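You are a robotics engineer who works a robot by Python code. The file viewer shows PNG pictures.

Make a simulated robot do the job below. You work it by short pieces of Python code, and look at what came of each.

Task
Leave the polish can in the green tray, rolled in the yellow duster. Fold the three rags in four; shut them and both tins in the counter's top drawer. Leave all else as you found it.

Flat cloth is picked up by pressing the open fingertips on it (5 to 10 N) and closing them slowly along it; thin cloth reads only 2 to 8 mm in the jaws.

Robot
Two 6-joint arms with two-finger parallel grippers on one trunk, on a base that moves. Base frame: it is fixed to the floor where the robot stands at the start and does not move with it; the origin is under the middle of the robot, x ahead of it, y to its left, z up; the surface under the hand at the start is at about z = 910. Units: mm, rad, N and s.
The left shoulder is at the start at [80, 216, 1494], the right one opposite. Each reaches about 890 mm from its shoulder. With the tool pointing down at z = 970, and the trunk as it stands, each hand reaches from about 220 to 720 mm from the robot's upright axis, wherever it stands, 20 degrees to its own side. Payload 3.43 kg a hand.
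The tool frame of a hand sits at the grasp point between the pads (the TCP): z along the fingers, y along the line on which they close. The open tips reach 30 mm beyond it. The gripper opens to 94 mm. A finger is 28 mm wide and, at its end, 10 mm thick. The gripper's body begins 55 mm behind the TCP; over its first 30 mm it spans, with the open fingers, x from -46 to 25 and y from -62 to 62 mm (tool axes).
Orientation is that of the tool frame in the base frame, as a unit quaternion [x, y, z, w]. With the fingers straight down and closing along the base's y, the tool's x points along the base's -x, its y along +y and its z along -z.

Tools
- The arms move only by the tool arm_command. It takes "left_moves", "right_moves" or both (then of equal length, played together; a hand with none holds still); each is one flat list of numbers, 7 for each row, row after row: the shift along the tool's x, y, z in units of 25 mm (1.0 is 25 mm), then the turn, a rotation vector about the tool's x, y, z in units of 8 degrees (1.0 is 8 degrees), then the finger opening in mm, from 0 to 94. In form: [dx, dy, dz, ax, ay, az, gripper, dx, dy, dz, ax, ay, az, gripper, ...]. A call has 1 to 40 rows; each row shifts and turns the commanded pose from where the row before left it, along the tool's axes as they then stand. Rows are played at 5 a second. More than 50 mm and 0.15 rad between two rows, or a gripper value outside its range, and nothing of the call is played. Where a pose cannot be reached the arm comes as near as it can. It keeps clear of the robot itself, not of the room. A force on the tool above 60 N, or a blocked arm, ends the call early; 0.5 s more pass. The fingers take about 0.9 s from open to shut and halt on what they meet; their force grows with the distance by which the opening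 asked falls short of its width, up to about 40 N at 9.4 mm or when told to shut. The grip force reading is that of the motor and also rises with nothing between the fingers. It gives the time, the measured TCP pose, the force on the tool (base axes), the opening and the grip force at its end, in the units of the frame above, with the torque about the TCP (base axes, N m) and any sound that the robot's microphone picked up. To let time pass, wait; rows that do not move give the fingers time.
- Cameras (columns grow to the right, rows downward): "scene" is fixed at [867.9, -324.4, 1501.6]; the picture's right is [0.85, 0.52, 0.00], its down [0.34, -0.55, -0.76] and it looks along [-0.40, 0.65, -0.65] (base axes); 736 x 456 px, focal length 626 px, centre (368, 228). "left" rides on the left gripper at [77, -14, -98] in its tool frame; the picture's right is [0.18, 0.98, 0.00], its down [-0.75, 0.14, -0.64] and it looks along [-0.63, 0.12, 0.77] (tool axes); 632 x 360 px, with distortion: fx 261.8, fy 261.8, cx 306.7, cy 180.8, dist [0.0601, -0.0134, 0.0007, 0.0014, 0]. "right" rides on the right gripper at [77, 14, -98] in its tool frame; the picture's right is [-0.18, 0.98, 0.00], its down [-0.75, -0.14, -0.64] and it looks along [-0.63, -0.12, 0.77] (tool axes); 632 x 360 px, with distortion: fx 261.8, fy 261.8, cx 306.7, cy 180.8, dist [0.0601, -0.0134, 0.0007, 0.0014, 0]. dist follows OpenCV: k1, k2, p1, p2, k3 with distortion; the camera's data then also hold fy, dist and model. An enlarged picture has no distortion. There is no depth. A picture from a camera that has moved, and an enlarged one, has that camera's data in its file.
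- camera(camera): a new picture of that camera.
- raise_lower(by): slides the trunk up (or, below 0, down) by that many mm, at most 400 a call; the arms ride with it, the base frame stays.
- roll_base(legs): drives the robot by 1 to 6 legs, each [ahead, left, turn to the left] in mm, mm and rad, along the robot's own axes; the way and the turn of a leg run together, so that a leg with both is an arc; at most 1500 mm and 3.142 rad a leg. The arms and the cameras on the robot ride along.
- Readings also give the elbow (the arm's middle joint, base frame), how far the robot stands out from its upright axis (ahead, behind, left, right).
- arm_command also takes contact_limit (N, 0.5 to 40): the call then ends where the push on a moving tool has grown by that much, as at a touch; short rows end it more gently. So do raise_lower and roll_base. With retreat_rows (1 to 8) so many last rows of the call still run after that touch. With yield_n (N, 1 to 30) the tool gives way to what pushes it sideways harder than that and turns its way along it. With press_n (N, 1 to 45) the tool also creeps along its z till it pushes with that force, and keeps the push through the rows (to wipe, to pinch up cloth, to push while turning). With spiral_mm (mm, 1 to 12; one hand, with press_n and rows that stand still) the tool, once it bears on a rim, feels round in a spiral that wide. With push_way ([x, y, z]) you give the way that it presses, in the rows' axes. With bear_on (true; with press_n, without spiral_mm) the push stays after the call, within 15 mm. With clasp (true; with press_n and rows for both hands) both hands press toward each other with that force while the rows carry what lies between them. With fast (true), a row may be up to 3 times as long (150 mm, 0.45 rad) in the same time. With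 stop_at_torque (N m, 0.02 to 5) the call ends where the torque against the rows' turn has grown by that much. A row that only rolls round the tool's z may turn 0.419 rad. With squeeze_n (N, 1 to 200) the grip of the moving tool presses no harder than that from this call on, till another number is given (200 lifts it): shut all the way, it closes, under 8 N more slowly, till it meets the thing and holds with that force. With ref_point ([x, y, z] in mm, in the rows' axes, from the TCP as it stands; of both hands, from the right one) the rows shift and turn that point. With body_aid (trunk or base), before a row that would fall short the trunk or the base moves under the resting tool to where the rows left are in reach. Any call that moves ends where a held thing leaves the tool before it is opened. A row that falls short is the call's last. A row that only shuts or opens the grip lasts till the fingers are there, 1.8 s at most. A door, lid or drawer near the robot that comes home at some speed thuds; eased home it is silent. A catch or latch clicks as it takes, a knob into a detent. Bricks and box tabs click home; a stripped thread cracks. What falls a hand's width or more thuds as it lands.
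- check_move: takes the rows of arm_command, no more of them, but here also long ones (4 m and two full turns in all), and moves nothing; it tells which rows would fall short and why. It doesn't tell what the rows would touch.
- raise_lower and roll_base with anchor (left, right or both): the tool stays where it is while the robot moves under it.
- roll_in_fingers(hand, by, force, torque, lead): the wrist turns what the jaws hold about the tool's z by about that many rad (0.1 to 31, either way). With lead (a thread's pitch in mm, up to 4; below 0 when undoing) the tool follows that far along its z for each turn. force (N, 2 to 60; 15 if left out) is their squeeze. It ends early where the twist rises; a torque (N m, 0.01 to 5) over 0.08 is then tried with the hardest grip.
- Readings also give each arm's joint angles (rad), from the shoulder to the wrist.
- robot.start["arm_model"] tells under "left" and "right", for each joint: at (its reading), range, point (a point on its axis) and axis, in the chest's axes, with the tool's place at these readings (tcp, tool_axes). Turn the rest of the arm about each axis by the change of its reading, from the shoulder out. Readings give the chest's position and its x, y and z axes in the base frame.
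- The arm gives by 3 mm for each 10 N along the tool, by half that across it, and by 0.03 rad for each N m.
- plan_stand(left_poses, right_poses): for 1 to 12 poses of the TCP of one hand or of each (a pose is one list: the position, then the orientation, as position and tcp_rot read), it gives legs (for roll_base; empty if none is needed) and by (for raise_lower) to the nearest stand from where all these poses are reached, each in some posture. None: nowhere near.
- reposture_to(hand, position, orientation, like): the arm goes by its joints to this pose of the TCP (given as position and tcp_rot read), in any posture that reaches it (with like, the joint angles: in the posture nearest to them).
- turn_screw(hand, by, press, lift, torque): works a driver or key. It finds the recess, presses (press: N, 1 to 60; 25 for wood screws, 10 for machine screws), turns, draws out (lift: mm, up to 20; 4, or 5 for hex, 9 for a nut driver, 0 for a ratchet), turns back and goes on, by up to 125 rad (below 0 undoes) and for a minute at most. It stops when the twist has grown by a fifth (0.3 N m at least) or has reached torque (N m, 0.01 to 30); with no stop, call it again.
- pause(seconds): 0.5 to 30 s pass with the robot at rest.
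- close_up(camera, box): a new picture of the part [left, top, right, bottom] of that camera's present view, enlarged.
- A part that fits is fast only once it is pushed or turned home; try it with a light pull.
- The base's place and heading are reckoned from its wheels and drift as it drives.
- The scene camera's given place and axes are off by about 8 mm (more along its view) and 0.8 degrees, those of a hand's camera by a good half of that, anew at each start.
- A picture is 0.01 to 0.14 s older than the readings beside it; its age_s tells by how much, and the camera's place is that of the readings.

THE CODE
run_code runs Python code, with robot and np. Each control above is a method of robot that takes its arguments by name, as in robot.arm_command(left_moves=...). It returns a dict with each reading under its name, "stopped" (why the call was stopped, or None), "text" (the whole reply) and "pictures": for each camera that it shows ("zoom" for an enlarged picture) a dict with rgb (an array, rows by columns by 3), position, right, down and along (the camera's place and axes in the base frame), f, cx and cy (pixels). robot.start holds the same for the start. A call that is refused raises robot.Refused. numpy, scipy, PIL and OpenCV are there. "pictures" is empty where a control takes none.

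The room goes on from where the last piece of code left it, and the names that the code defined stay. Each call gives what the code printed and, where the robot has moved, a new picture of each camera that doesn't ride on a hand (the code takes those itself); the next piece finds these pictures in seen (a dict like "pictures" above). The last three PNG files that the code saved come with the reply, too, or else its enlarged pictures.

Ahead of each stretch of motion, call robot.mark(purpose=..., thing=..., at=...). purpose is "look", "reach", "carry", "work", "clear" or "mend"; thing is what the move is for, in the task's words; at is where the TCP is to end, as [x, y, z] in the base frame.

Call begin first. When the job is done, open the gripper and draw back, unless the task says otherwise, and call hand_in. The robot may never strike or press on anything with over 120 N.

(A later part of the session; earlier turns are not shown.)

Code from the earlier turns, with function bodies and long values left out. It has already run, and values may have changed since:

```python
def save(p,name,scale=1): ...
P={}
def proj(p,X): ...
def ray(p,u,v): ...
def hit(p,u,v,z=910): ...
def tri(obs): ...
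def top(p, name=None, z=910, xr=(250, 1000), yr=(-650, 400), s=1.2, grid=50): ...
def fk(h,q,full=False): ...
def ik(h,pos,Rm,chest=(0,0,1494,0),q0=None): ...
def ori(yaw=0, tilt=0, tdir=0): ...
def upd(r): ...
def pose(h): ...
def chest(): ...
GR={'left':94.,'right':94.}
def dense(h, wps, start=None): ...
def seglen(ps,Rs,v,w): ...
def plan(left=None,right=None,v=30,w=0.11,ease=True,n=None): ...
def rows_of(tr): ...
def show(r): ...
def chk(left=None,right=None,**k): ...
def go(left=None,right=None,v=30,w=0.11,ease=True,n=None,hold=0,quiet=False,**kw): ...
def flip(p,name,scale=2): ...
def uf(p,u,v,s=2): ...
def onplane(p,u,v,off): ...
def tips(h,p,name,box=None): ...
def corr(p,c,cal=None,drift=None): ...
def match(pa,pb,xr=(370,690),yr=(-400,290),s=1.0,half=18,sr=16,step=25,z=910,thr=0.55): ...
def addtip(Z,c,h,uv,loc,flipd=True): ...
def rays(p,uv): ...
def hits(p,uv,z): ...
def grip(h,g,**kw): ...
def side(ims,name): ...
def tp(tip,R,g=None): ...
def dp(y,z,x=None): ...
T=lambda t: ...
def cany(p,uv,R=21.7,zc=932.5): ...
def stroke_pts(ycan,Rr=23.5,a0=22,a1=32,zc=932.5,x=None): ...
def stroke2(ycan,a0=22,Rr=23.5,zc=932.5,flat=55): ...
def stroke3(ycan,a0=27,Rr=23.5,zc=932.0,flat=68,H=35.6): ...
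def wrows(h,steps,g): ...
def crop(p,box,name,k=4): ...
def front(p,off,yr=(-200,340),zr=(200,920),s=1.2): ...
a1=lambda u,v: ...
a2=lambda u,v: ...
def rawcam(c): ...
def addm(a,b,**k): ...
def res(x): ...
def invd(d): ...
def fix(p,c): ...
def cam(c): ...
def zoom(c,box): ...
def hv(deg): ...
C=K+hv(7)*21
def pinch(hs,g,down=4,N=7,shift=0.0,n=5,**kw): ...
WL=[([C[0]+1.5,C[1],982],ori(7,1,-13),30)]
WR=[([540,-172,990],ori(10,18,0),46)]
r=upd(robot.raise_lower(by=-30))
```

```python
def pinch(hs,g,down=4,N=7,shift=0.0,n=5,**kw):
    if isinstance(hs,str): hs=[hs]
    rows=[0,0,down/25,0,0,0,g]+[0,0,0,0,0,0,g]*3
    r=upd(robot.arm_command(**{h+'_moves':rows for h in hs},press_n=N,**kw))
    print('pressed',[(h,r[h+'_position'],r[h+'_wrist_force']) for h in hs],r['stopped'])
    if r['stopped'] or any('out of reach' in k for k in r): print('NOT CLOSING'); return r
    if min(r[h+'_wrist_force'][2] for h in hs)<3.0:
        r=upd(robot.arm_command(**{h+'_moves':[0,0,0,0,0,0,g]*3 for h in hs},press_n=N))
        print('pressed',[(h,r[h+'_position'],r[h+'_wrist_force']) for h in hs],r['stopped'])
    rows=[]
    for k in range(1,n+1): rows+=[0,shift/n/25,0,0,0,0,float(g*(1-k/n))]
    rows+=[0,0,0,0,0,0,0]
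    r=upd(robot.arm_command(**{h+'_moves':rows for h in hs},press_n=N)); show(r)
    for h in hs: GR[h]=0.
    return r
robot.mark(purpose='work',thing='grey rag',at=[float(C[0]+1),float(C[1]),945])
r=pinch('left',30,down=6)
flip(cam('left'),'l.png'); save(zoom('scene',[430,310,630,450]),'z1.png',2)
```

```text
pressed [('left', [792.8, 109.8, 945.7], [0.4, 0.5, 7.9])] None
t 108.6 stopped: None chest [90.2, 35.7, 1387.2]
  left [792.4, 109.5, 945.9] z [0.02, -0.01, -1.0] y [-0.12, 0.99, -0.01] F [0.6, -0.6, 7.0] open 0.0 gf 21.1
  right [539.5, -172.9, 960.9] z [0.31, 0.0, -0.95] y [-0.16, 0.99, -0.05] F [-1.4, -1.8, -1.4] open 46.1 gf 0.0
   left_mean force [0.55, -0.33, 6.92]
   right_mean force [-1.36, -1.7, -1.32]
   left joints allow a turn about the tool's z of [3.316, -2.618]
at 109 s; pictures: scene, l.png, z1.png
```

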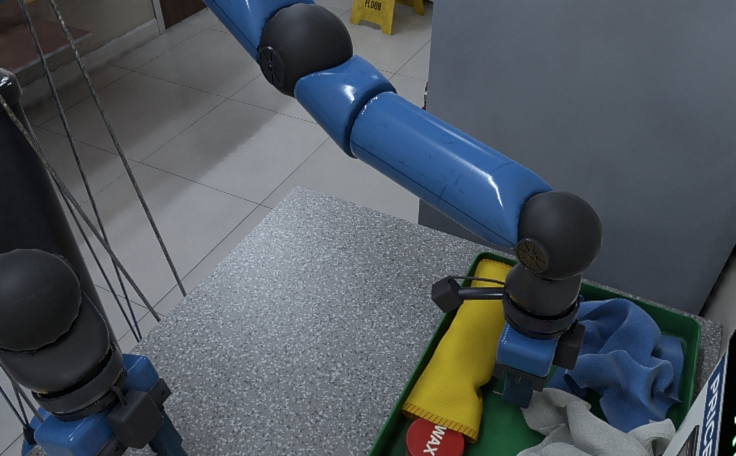

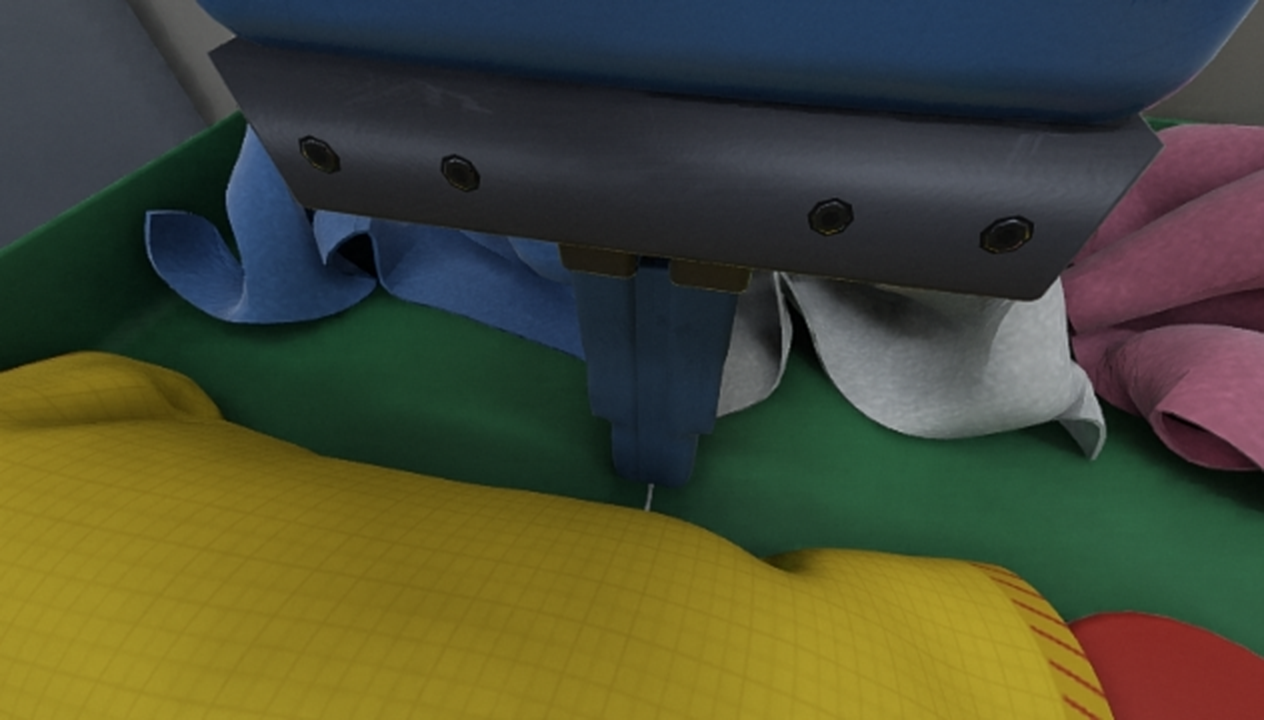

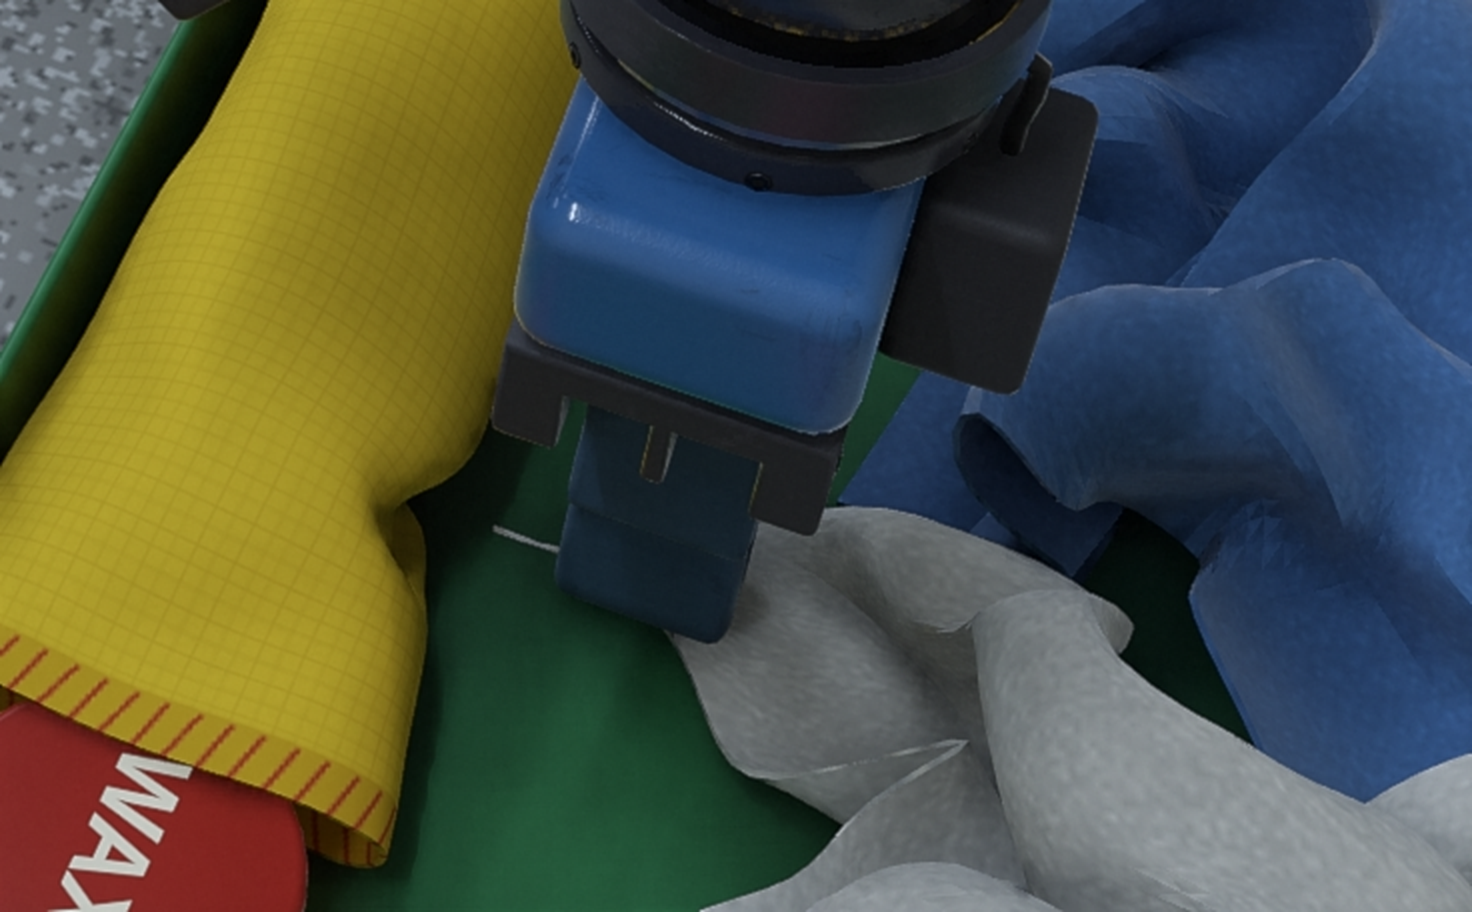

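```python
robot.mark(purpose='carry',thing='grey rag',at=[792,110,1050])
r=upd(robot.raise_lower(by=107)); show(r)
flip(cam('left'),'l.png'); save(zoom('scene',[430,230,736,456]),'z1.png',2)
```

```text
t 110.4 stopped: None chest [91.7, 35.7, 1493.9]
  left [792.1, 109.8, 1047.1] z [0.02, -0.01, -1.0] y [-0.12, 0.99, -0.01] F [-0.2, -0.3, -0.3] open 0.0 gf 20.6
  right [540.8, -172.6, 1066.6] z [0.31, 0.0, -0.95] y [-0.16, 0.99, -0.05] F [-0.6, -1.3, -0.9] open 46.1 gf 0.1
at 110 s; pictures: scene, l.png, z1.png
```

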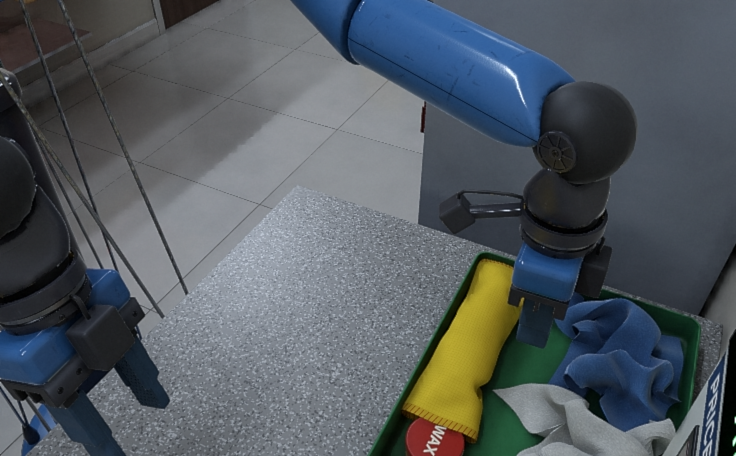

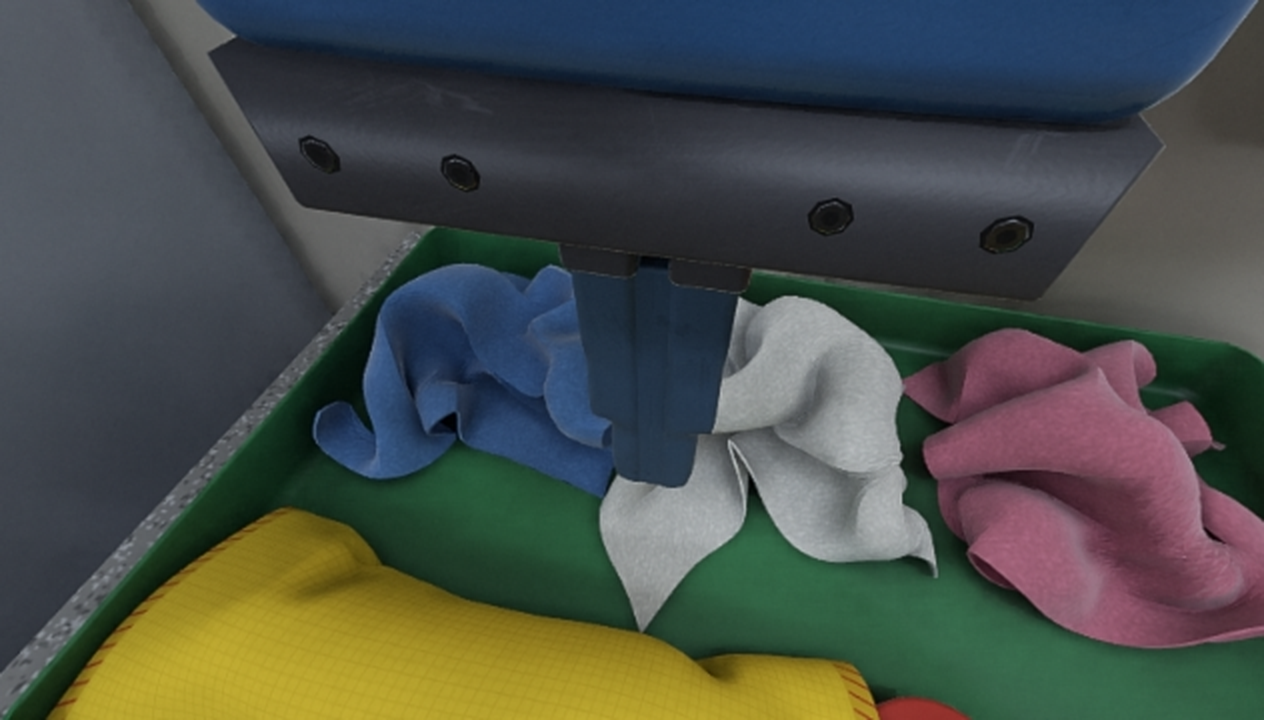

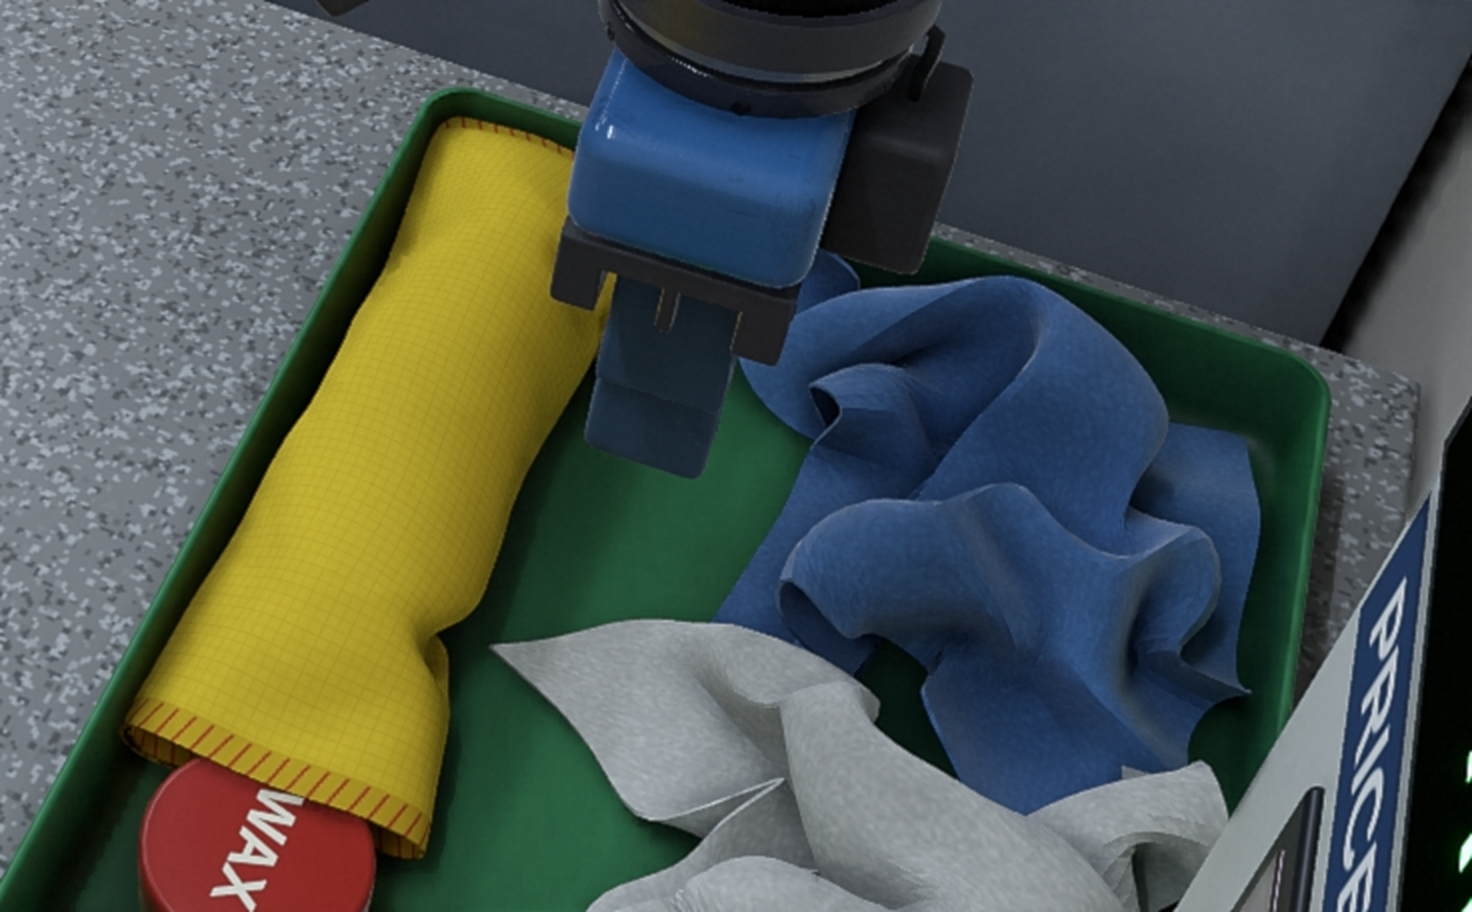

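```python
L7=cam('left'); S7=cam('scene')
Z7=zoom('left',[130,20,370,230]); flip(Z7,'z1.png')
Z7b=zoom('left',[0,20,220,210]); flip(Z7b,'z2.png')
side([top(L7,None,916,(740,960),(-40,200),2.8,20),top(S7,None,916,(740,960),(-40,200),2.8,20)],'t.png')
```

```text
at 110 s; pictures: z1.png, z2.png, t.png
```

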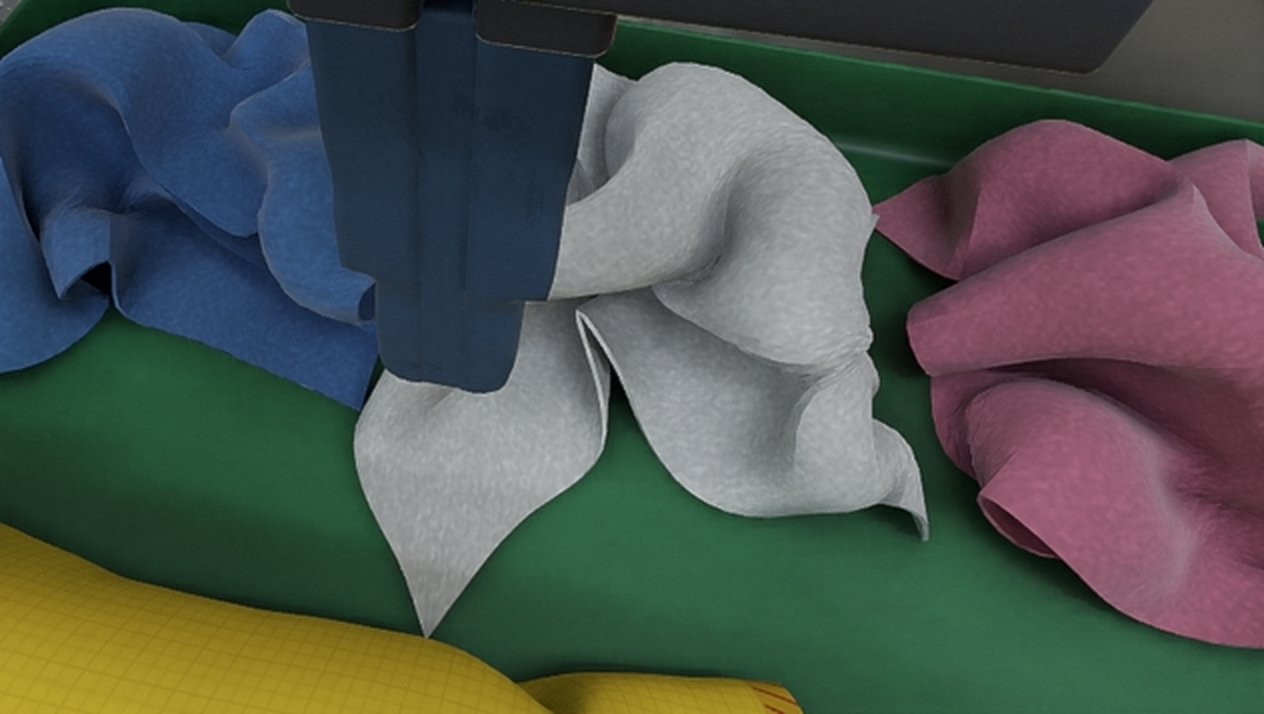

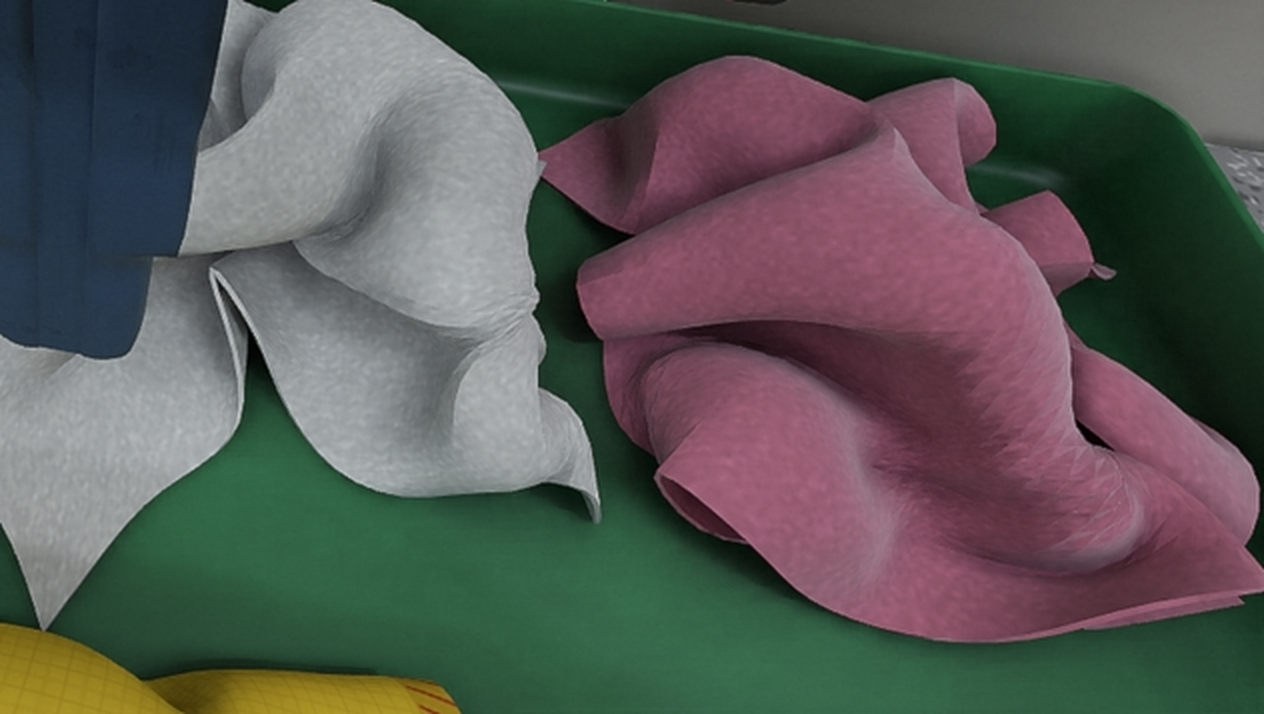

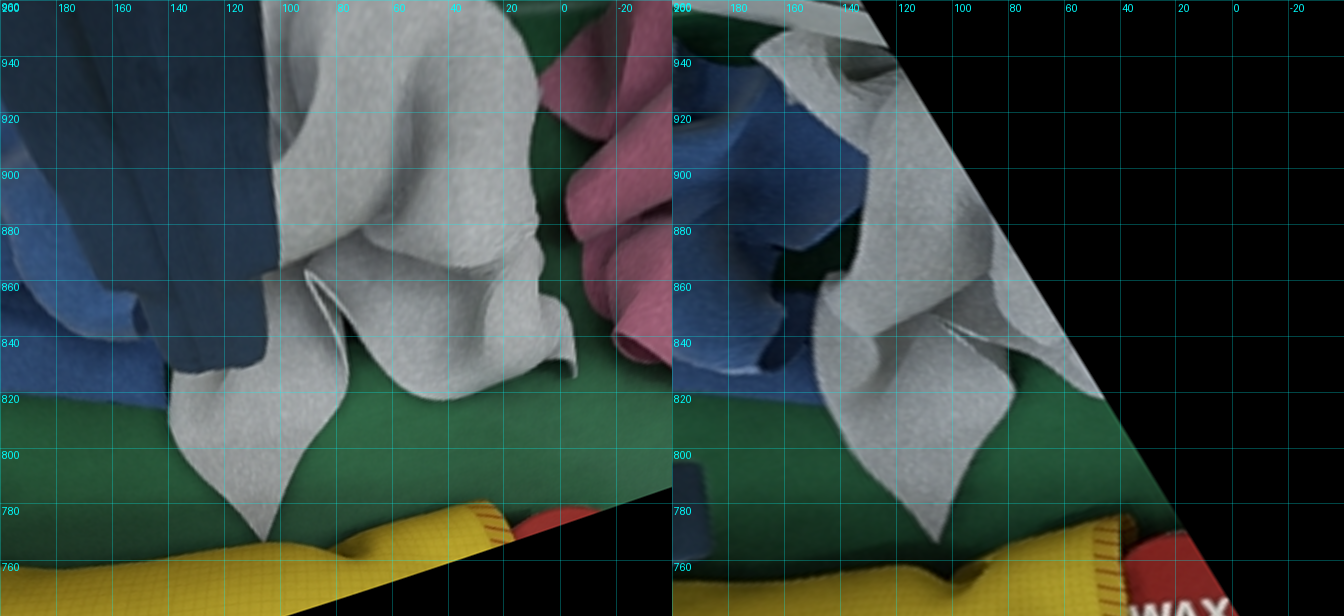

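```python
K=np.array([767,106,915.]); C=K+hv(37)*29+hv(-53)*12; print(C)
RP=ori(-53,1.5,-13)
WL=[([C[0]-0.7,C[1],1087],RP,38)]; WR=[([540,-172,1105],ori(10,32,0),46)]
chk(WL,WR)
print(ik('left',[C[0],C[1],938],RP,(91,36,1361,0))[1])
robot.mark(purpose='mend',thing='grey rag',at=[float(C[0]),float(C[1]),945])
r=go(WL,WR,w=0.14,squeeze_n=200)
r=upd(robot.raise_lower(by=-133)); show(r)
flip(cam('left'),'l.png'); save(zoom('scene',[430,310,630,450]),'z1.png',2)
```

```text
[797.4 113.9 915. ]
12 rows: every row is in reach
4.2911603640978583e-13
left miss [-0.1  0.2  0.9] ang 0.2
right miss [-0.9  0.9  0.8] ang 0.6
t 112.6 stopped: None chest [91.4, 35.8, 1493.9]
  left [796.6, 114.1, 1087.9] z [0.02, -0.0, -1.0] y [0.8, 0.6, 0.02] F [-0.5, 0.1, -2.0] open 36.2 gf 0.1
  right [539.1, -171.1, 1105.8] z [0.53, -0.01, -0.85] y [-0.14, 0.98, -0.1] F [1.9, -1.5, -3.7] open 46.1 gf 0.0
   left joints allow a turn about the tool's z of [2.269, -3.665]
   right joints allow a turn about the tool's z of [3.142, -2.793]
t 114.7 stopped: None chest [91.3, 35.8, 1360.8]
  left [797.0, 113.9, 955.6] z [0.02, -0.0, -1.0] y [0.8, 0.6, 0.02] F [-0.2, 0.6, -0.9] open 36.2 gf 0.1
  right [539.7, -171.8, 973.2] z [0.53, -0.01, -0.85] y [-0.14, 0.98, -0.1] F [-0.2, -1.5, -1.1] open 46.1 gf 0.1
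at 115 s; pictures: scene, l.png, z1.png
```

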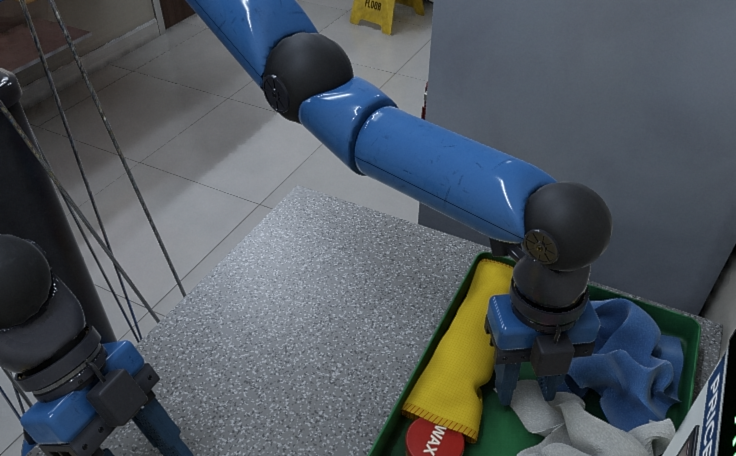

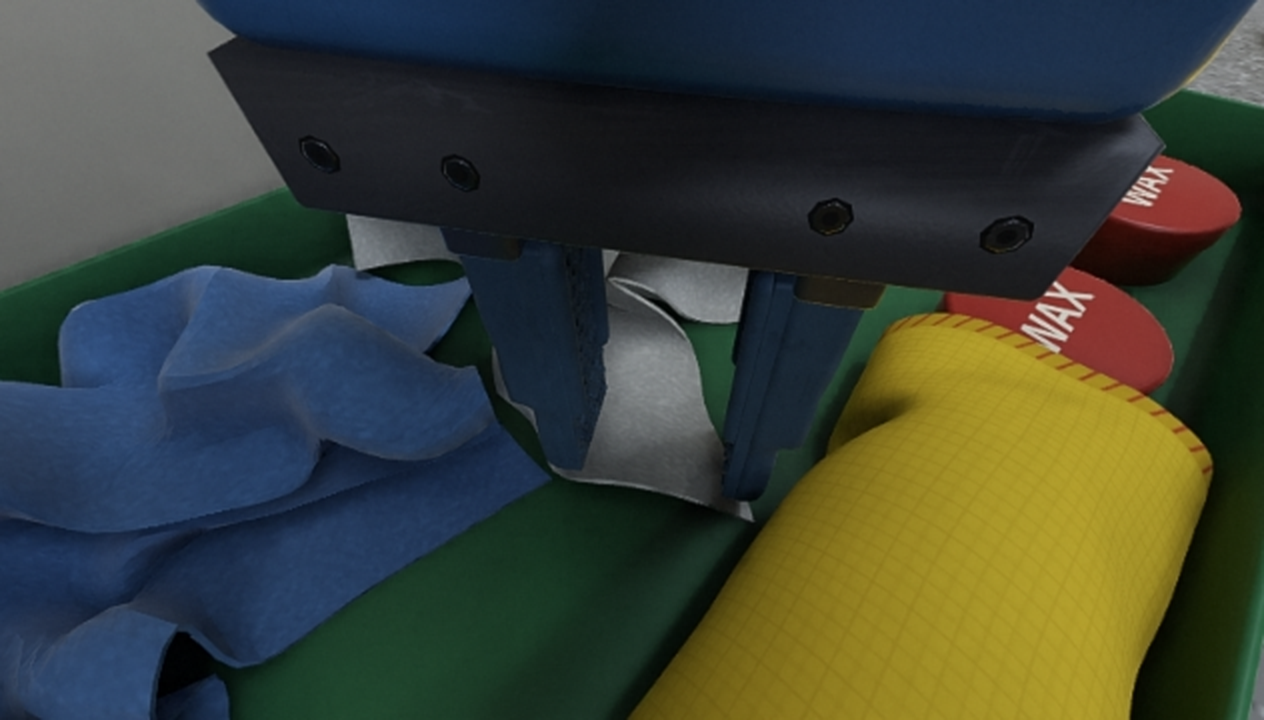

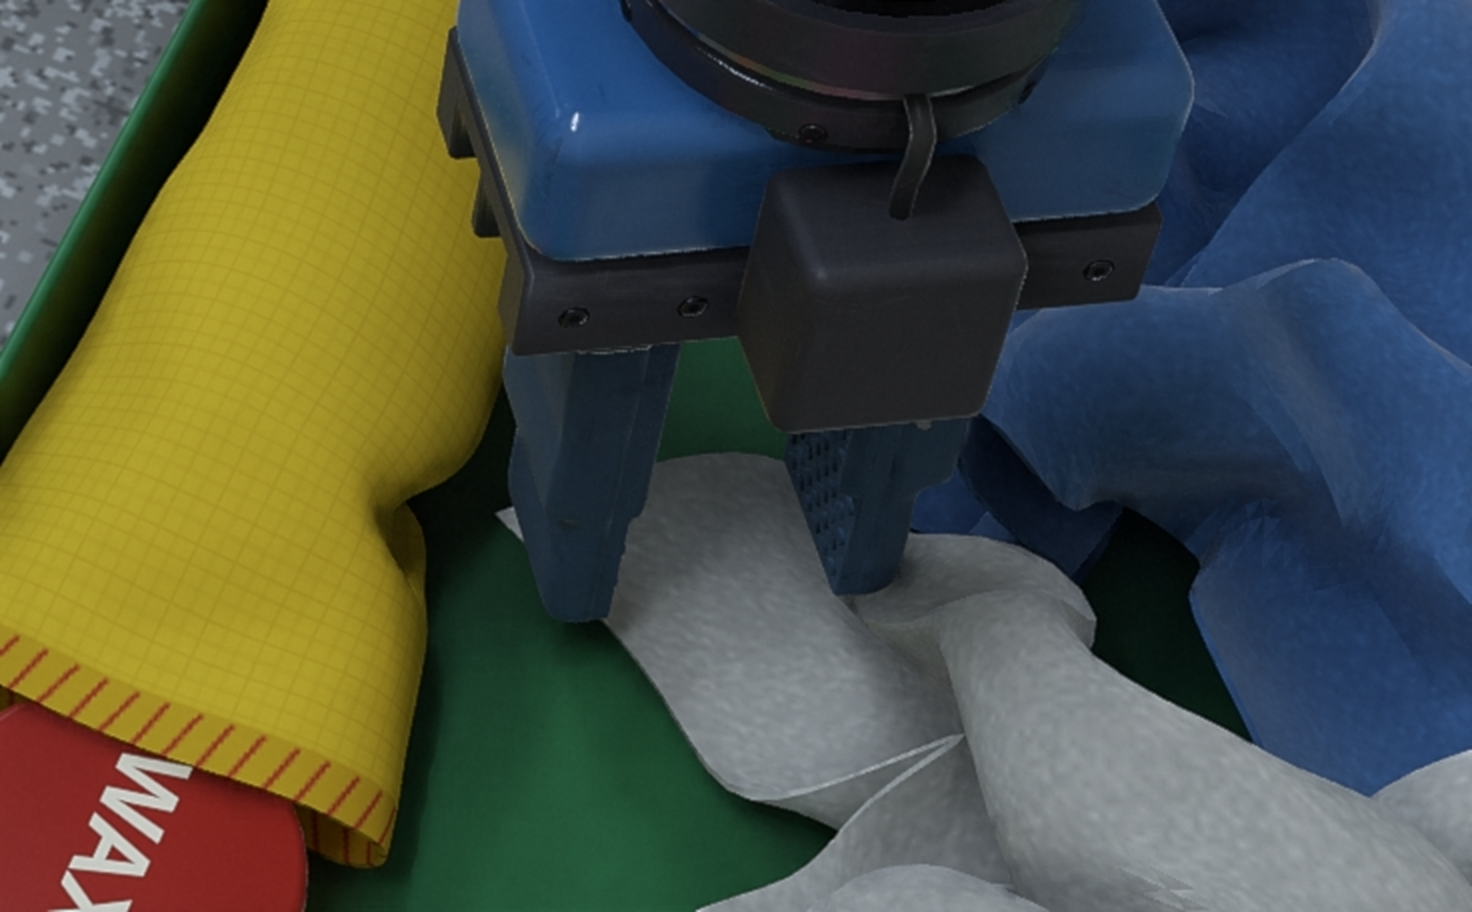

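```python
r=pinch('left',38,down=9,n=6)
print(r['text'][:300])
flip(cam('left'),'l.png'); save(zoom('scene',[430,310,630,450]),'z1.png',2)
```

```text
pressed [('left', [797.2, 113.5, 946.1], [-1.6, 1.6, 7.2])] None
t 120.1 stopped: None chest [89.9, 35.5, 1360.8]
  left [797.1, 113.2, 946.0] z [0.03, -0.01, -1.0] y [0.8, 0.61, 0.02] F [0.4, 1.1, 6.5] open 0.0 gf 26.1
  right [538.3, -171.8, 972.9] z [0.53, -0.01, -0.85] y [-0.15, 0.98, -0.1] F [-0.5, -1.3, 0.1] open 46.1 gf 0.0
   left_mean force [0.18, 0.88, 6.84]
   right_mean force [-0.41, -1.31, 0.16]
   left joints allow a turn about the tool's z of [2.269, -3.665]
time: 120.1
left_position: [797.1, 113.2, 946.0]
left_tcp_rot: [0.444, 0.896, 0.004, 0.014]
left_wrist_force: [0.4, 1.1, 6.5]
left_mean force: [0.18, 0.88, 6.84]
left_wrist_torque: [-0.13, 0.1, -0.02]
left_opening: 0.0
left_grip_force: 26.1
left_joint angles: [-0.213, 0.956, 0.0, 0.632, 0.0, -1.56,
at 120 s; pictures: scene, l.png, z1.png
```

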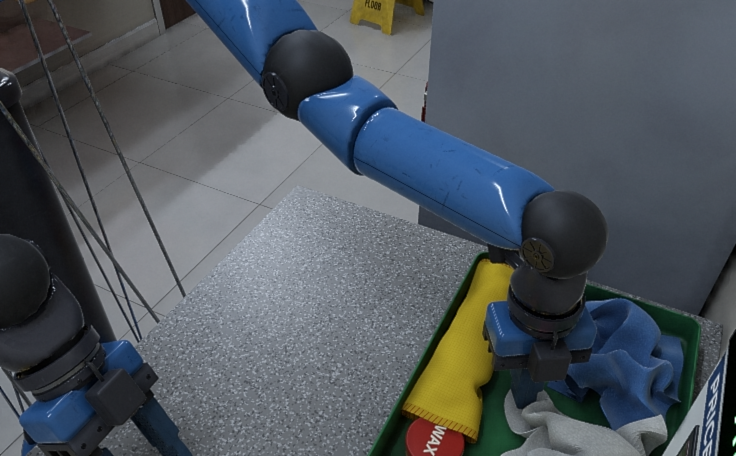

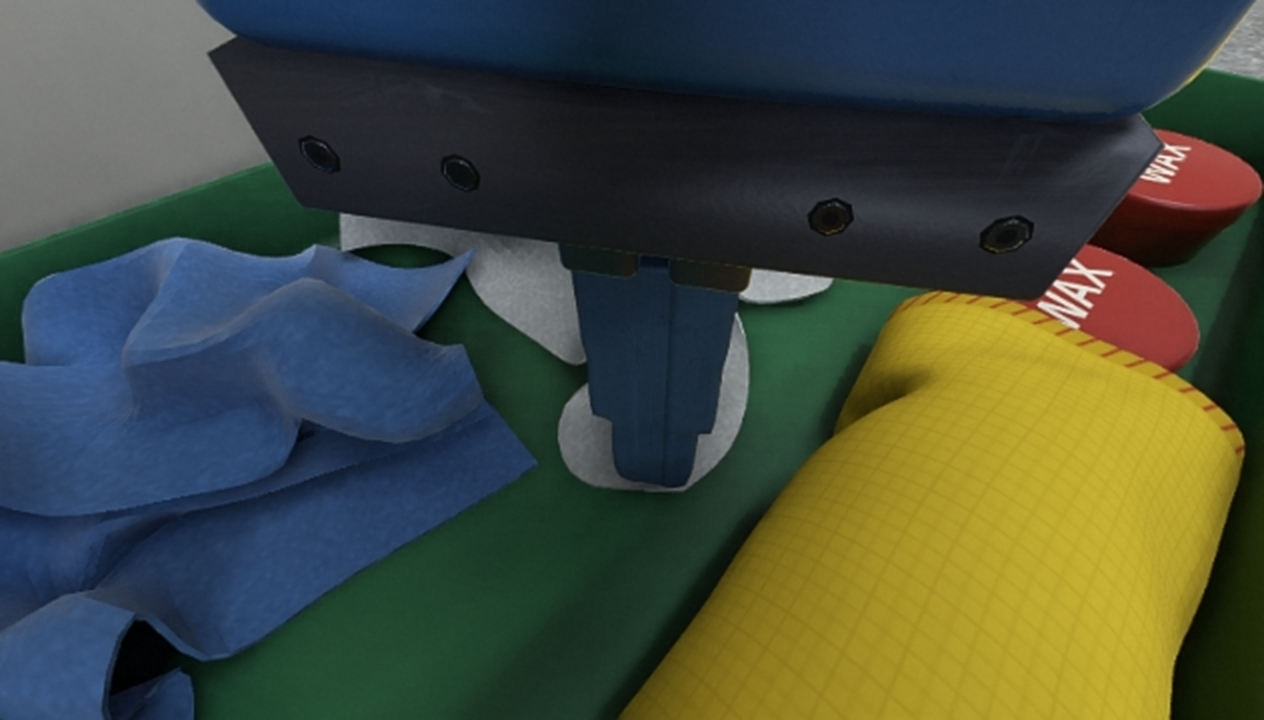

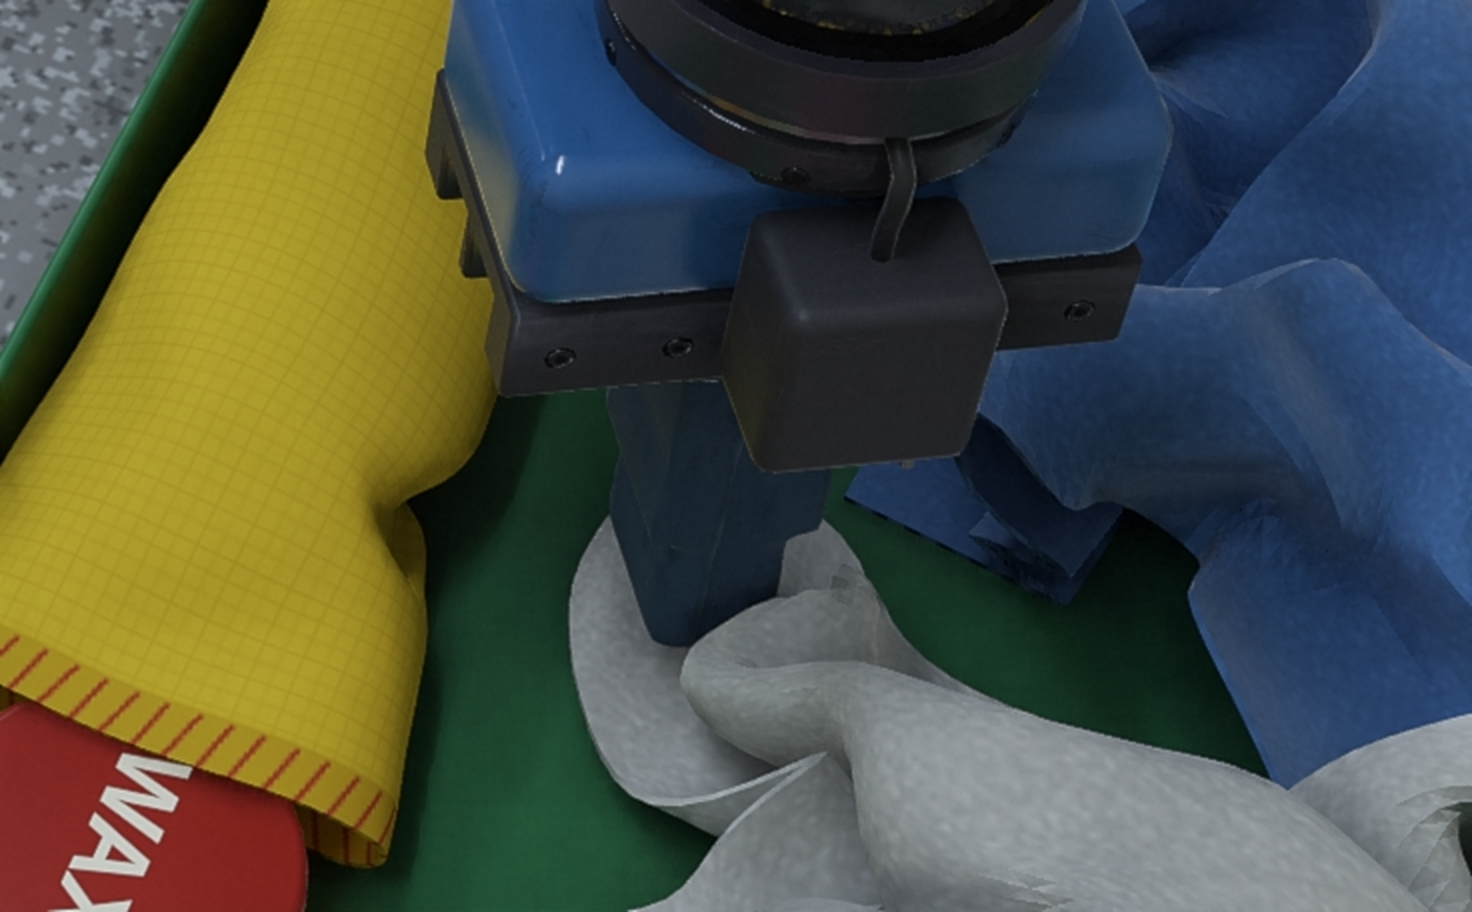

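```python
T_,R_=pose('left')
r=go([(T_+[0,0,28],R_)],v=12)
flip(cam('left'),'l.png'); save(zoom('scene',[430,310,630,450]),'z1.png',2)
```

```text
left miss [ 0.7  0.9 -5.1] ang 0.3
t 121.2 stopped: None chest [91.5, 35.8, 1360.8]
  left [797.8, 114.1, 968.9] z [0.02, -0.01, -1.0] y [0.8, 0.6, 0.02] F [-0.4, -0.4, -1.6] open 0.0 gf 25.5
  right [539.4, -171.5, 972.5] z [0.53, -0.01, -0.85] y [-0.15, 0.98, -0.1] F [1.2, -1.5, 0.4] open 46.1 gf 0.1
   left joints allow a turn about the tool's z of [2.269, -3.665]
at 121 s; pictures: scene, l.png, z1.png
```

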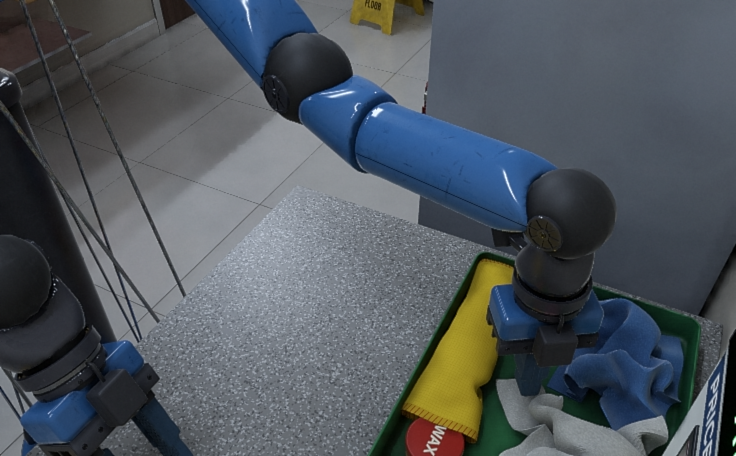

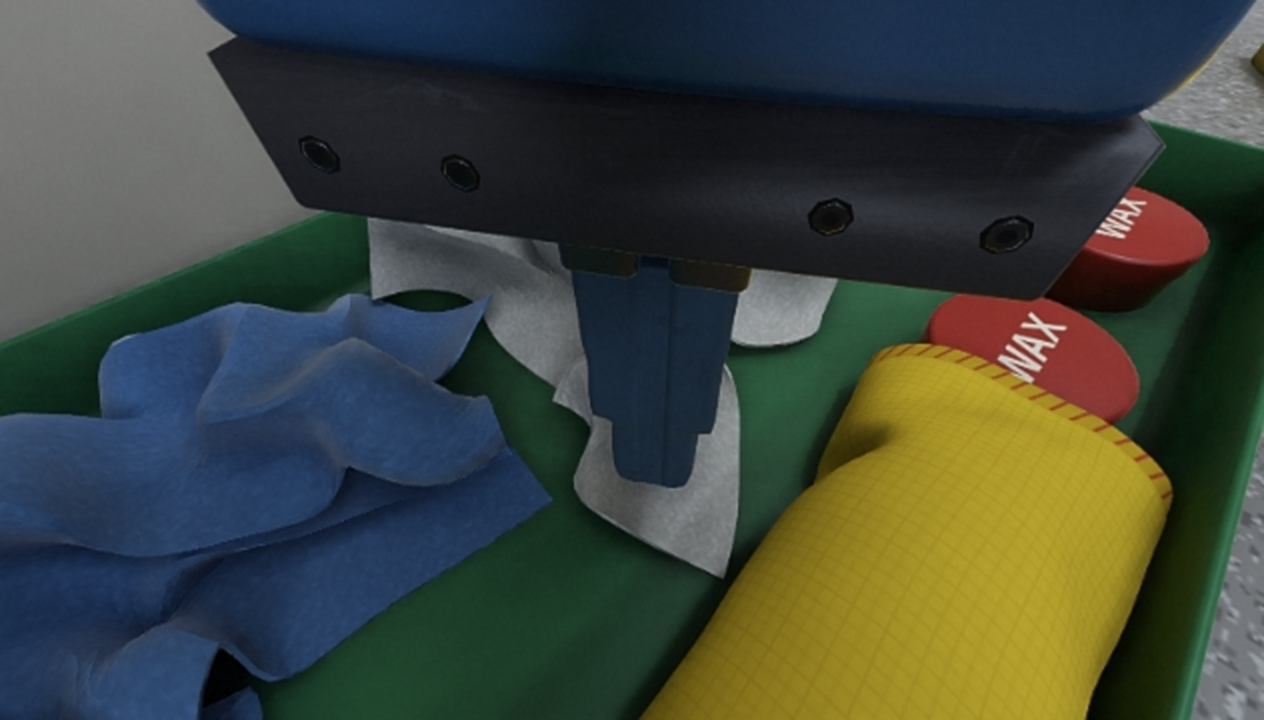

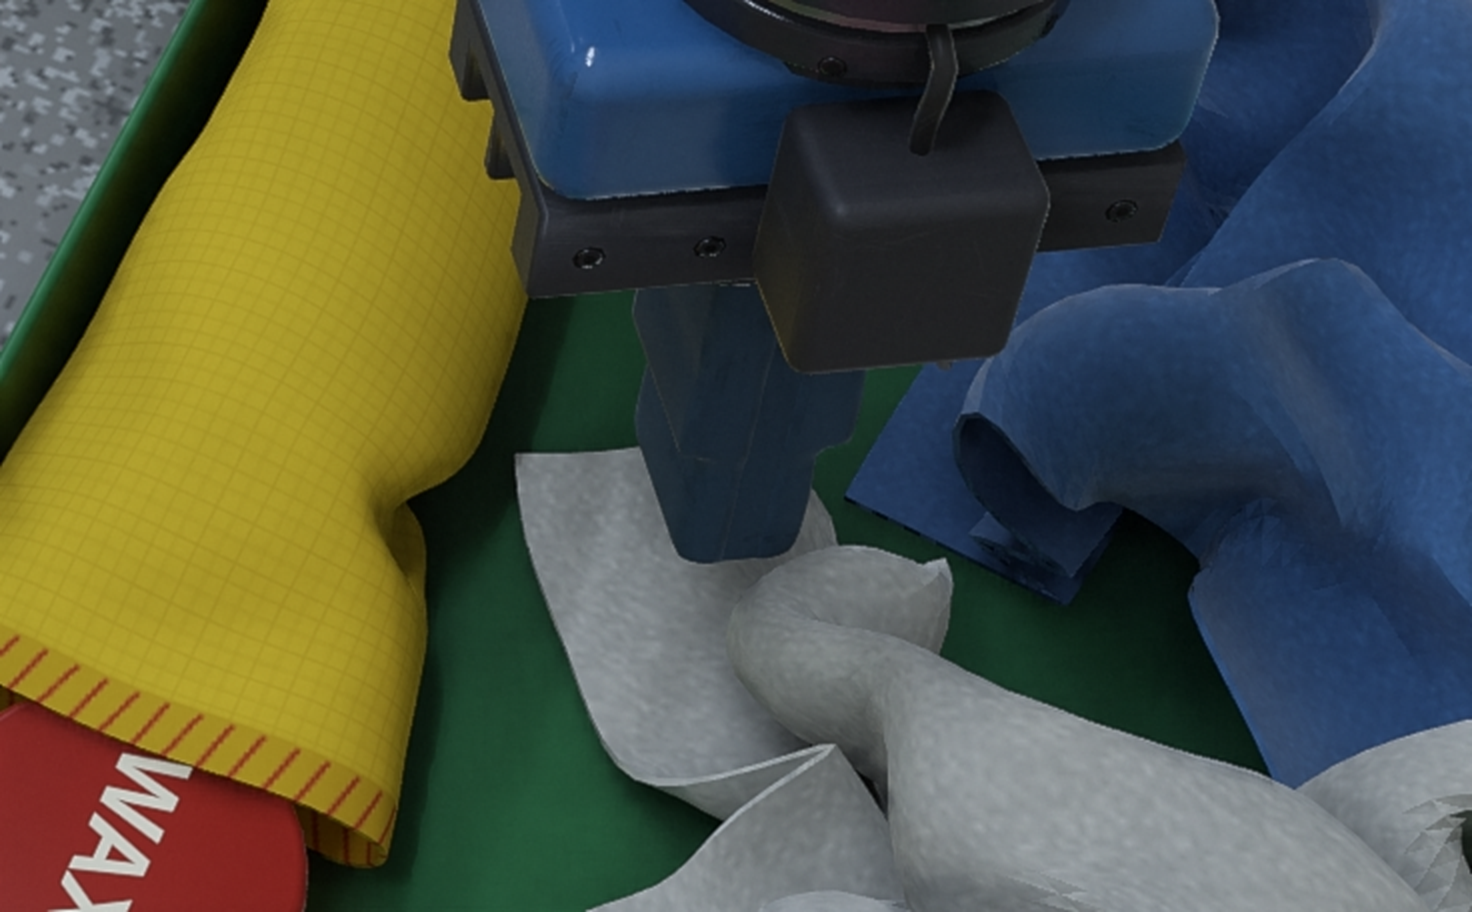

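```python
R8=cam('right'); flip(R8,'r.png')
print(proj(R8,[838,0,925]),proj(P['left'],[838,0,925]))
u,v=proj(R8,[838,0,925])[0]
Z8=zoom('right',[int(u-60),int(v-35),int(u+60),int(v+35)]); flip(Z8,'z1.png')
```

```text
[[413.4 207.6]] [[237.2 236.5]]
at 121 s; pictures: r.png, z1.png
```

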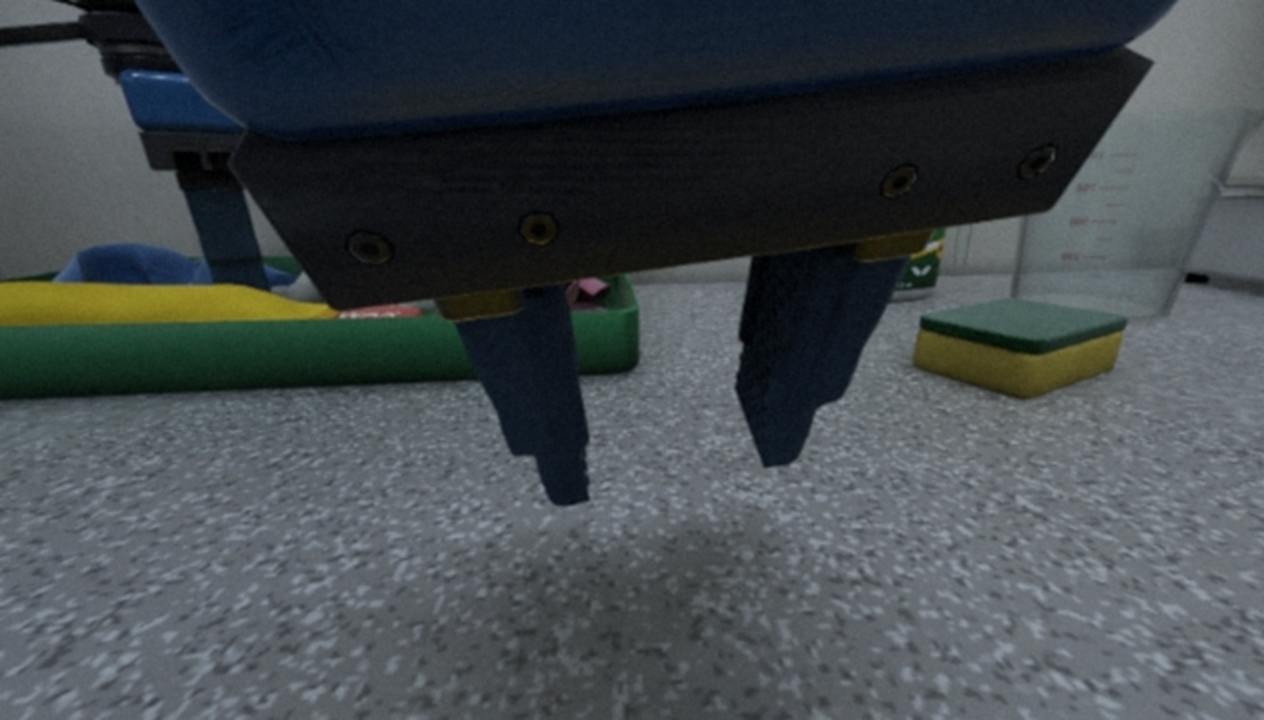

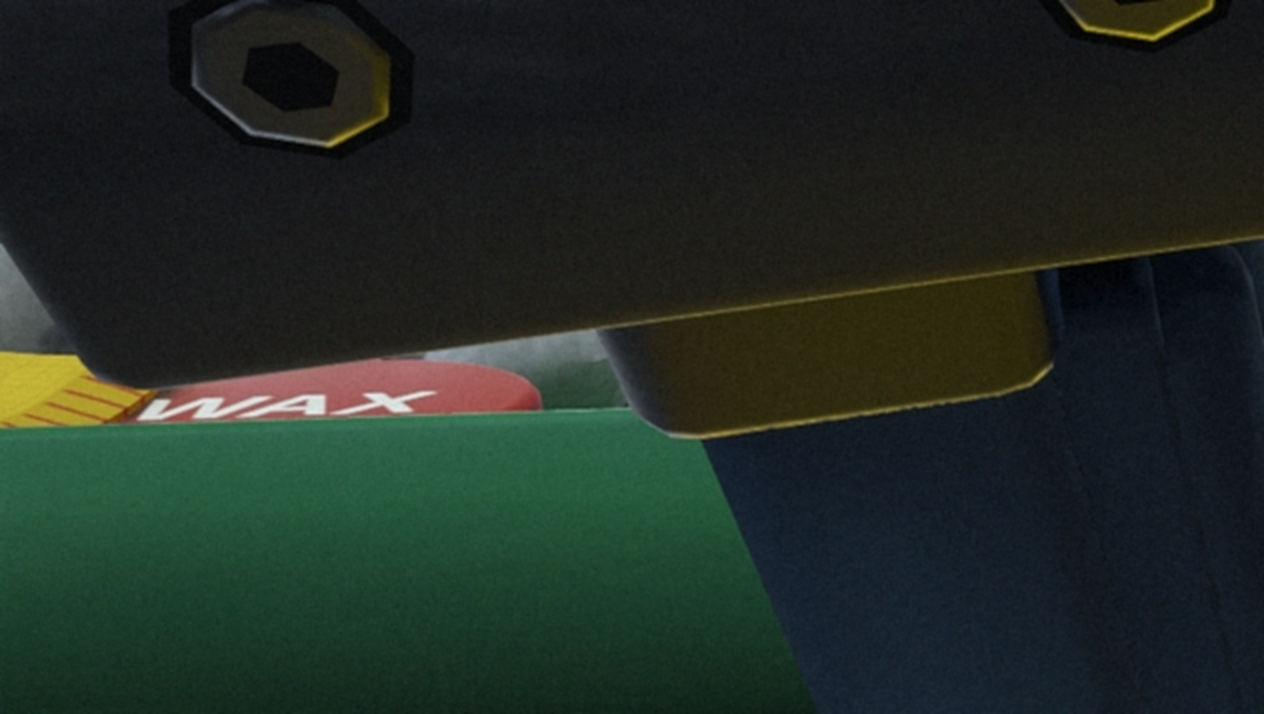

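```python
RA=ori(-5,23,-8)
WL=[([800,95,992],ori(-42,6,-10),15),tp([826,6,962],RA,36)]
chk(WL)
robot.mark(purpose='reach',thing='grey rag',at=[826,2,950])
r=go(WL,v=25,w=0.13)
L8=cam('left'); flip(L8,'l.png')
Z8=zoom('left',[230,60,390,170]); flip(Z8,'z1.png')
```

```text
10 rows: every row is in reach
left miss [-0.8 -0.4  0.7] ang 0.2
t 123.8 stopped: None chest [91.2, 35.7, 1360.8]
  left [813.6, 7.2, 990.3] z [0.38, -0.06, -0.92] y [0.09, 1.0, -0.02] F [1.6, 1.7, 0.5] open 37.2 gf 0.1
  right [539.2, -171.6, 972.4] z [0.53, -0.01, -0.85] y [-0.15, 0.98, -0.1] F [1.2, -1.5, 0.4] open 46.1 gf 0.1
   left joints allow a turn about the tool's z of [3.316, -2.618]
at 124 s; pictures: scene, l.png, z1.png
```

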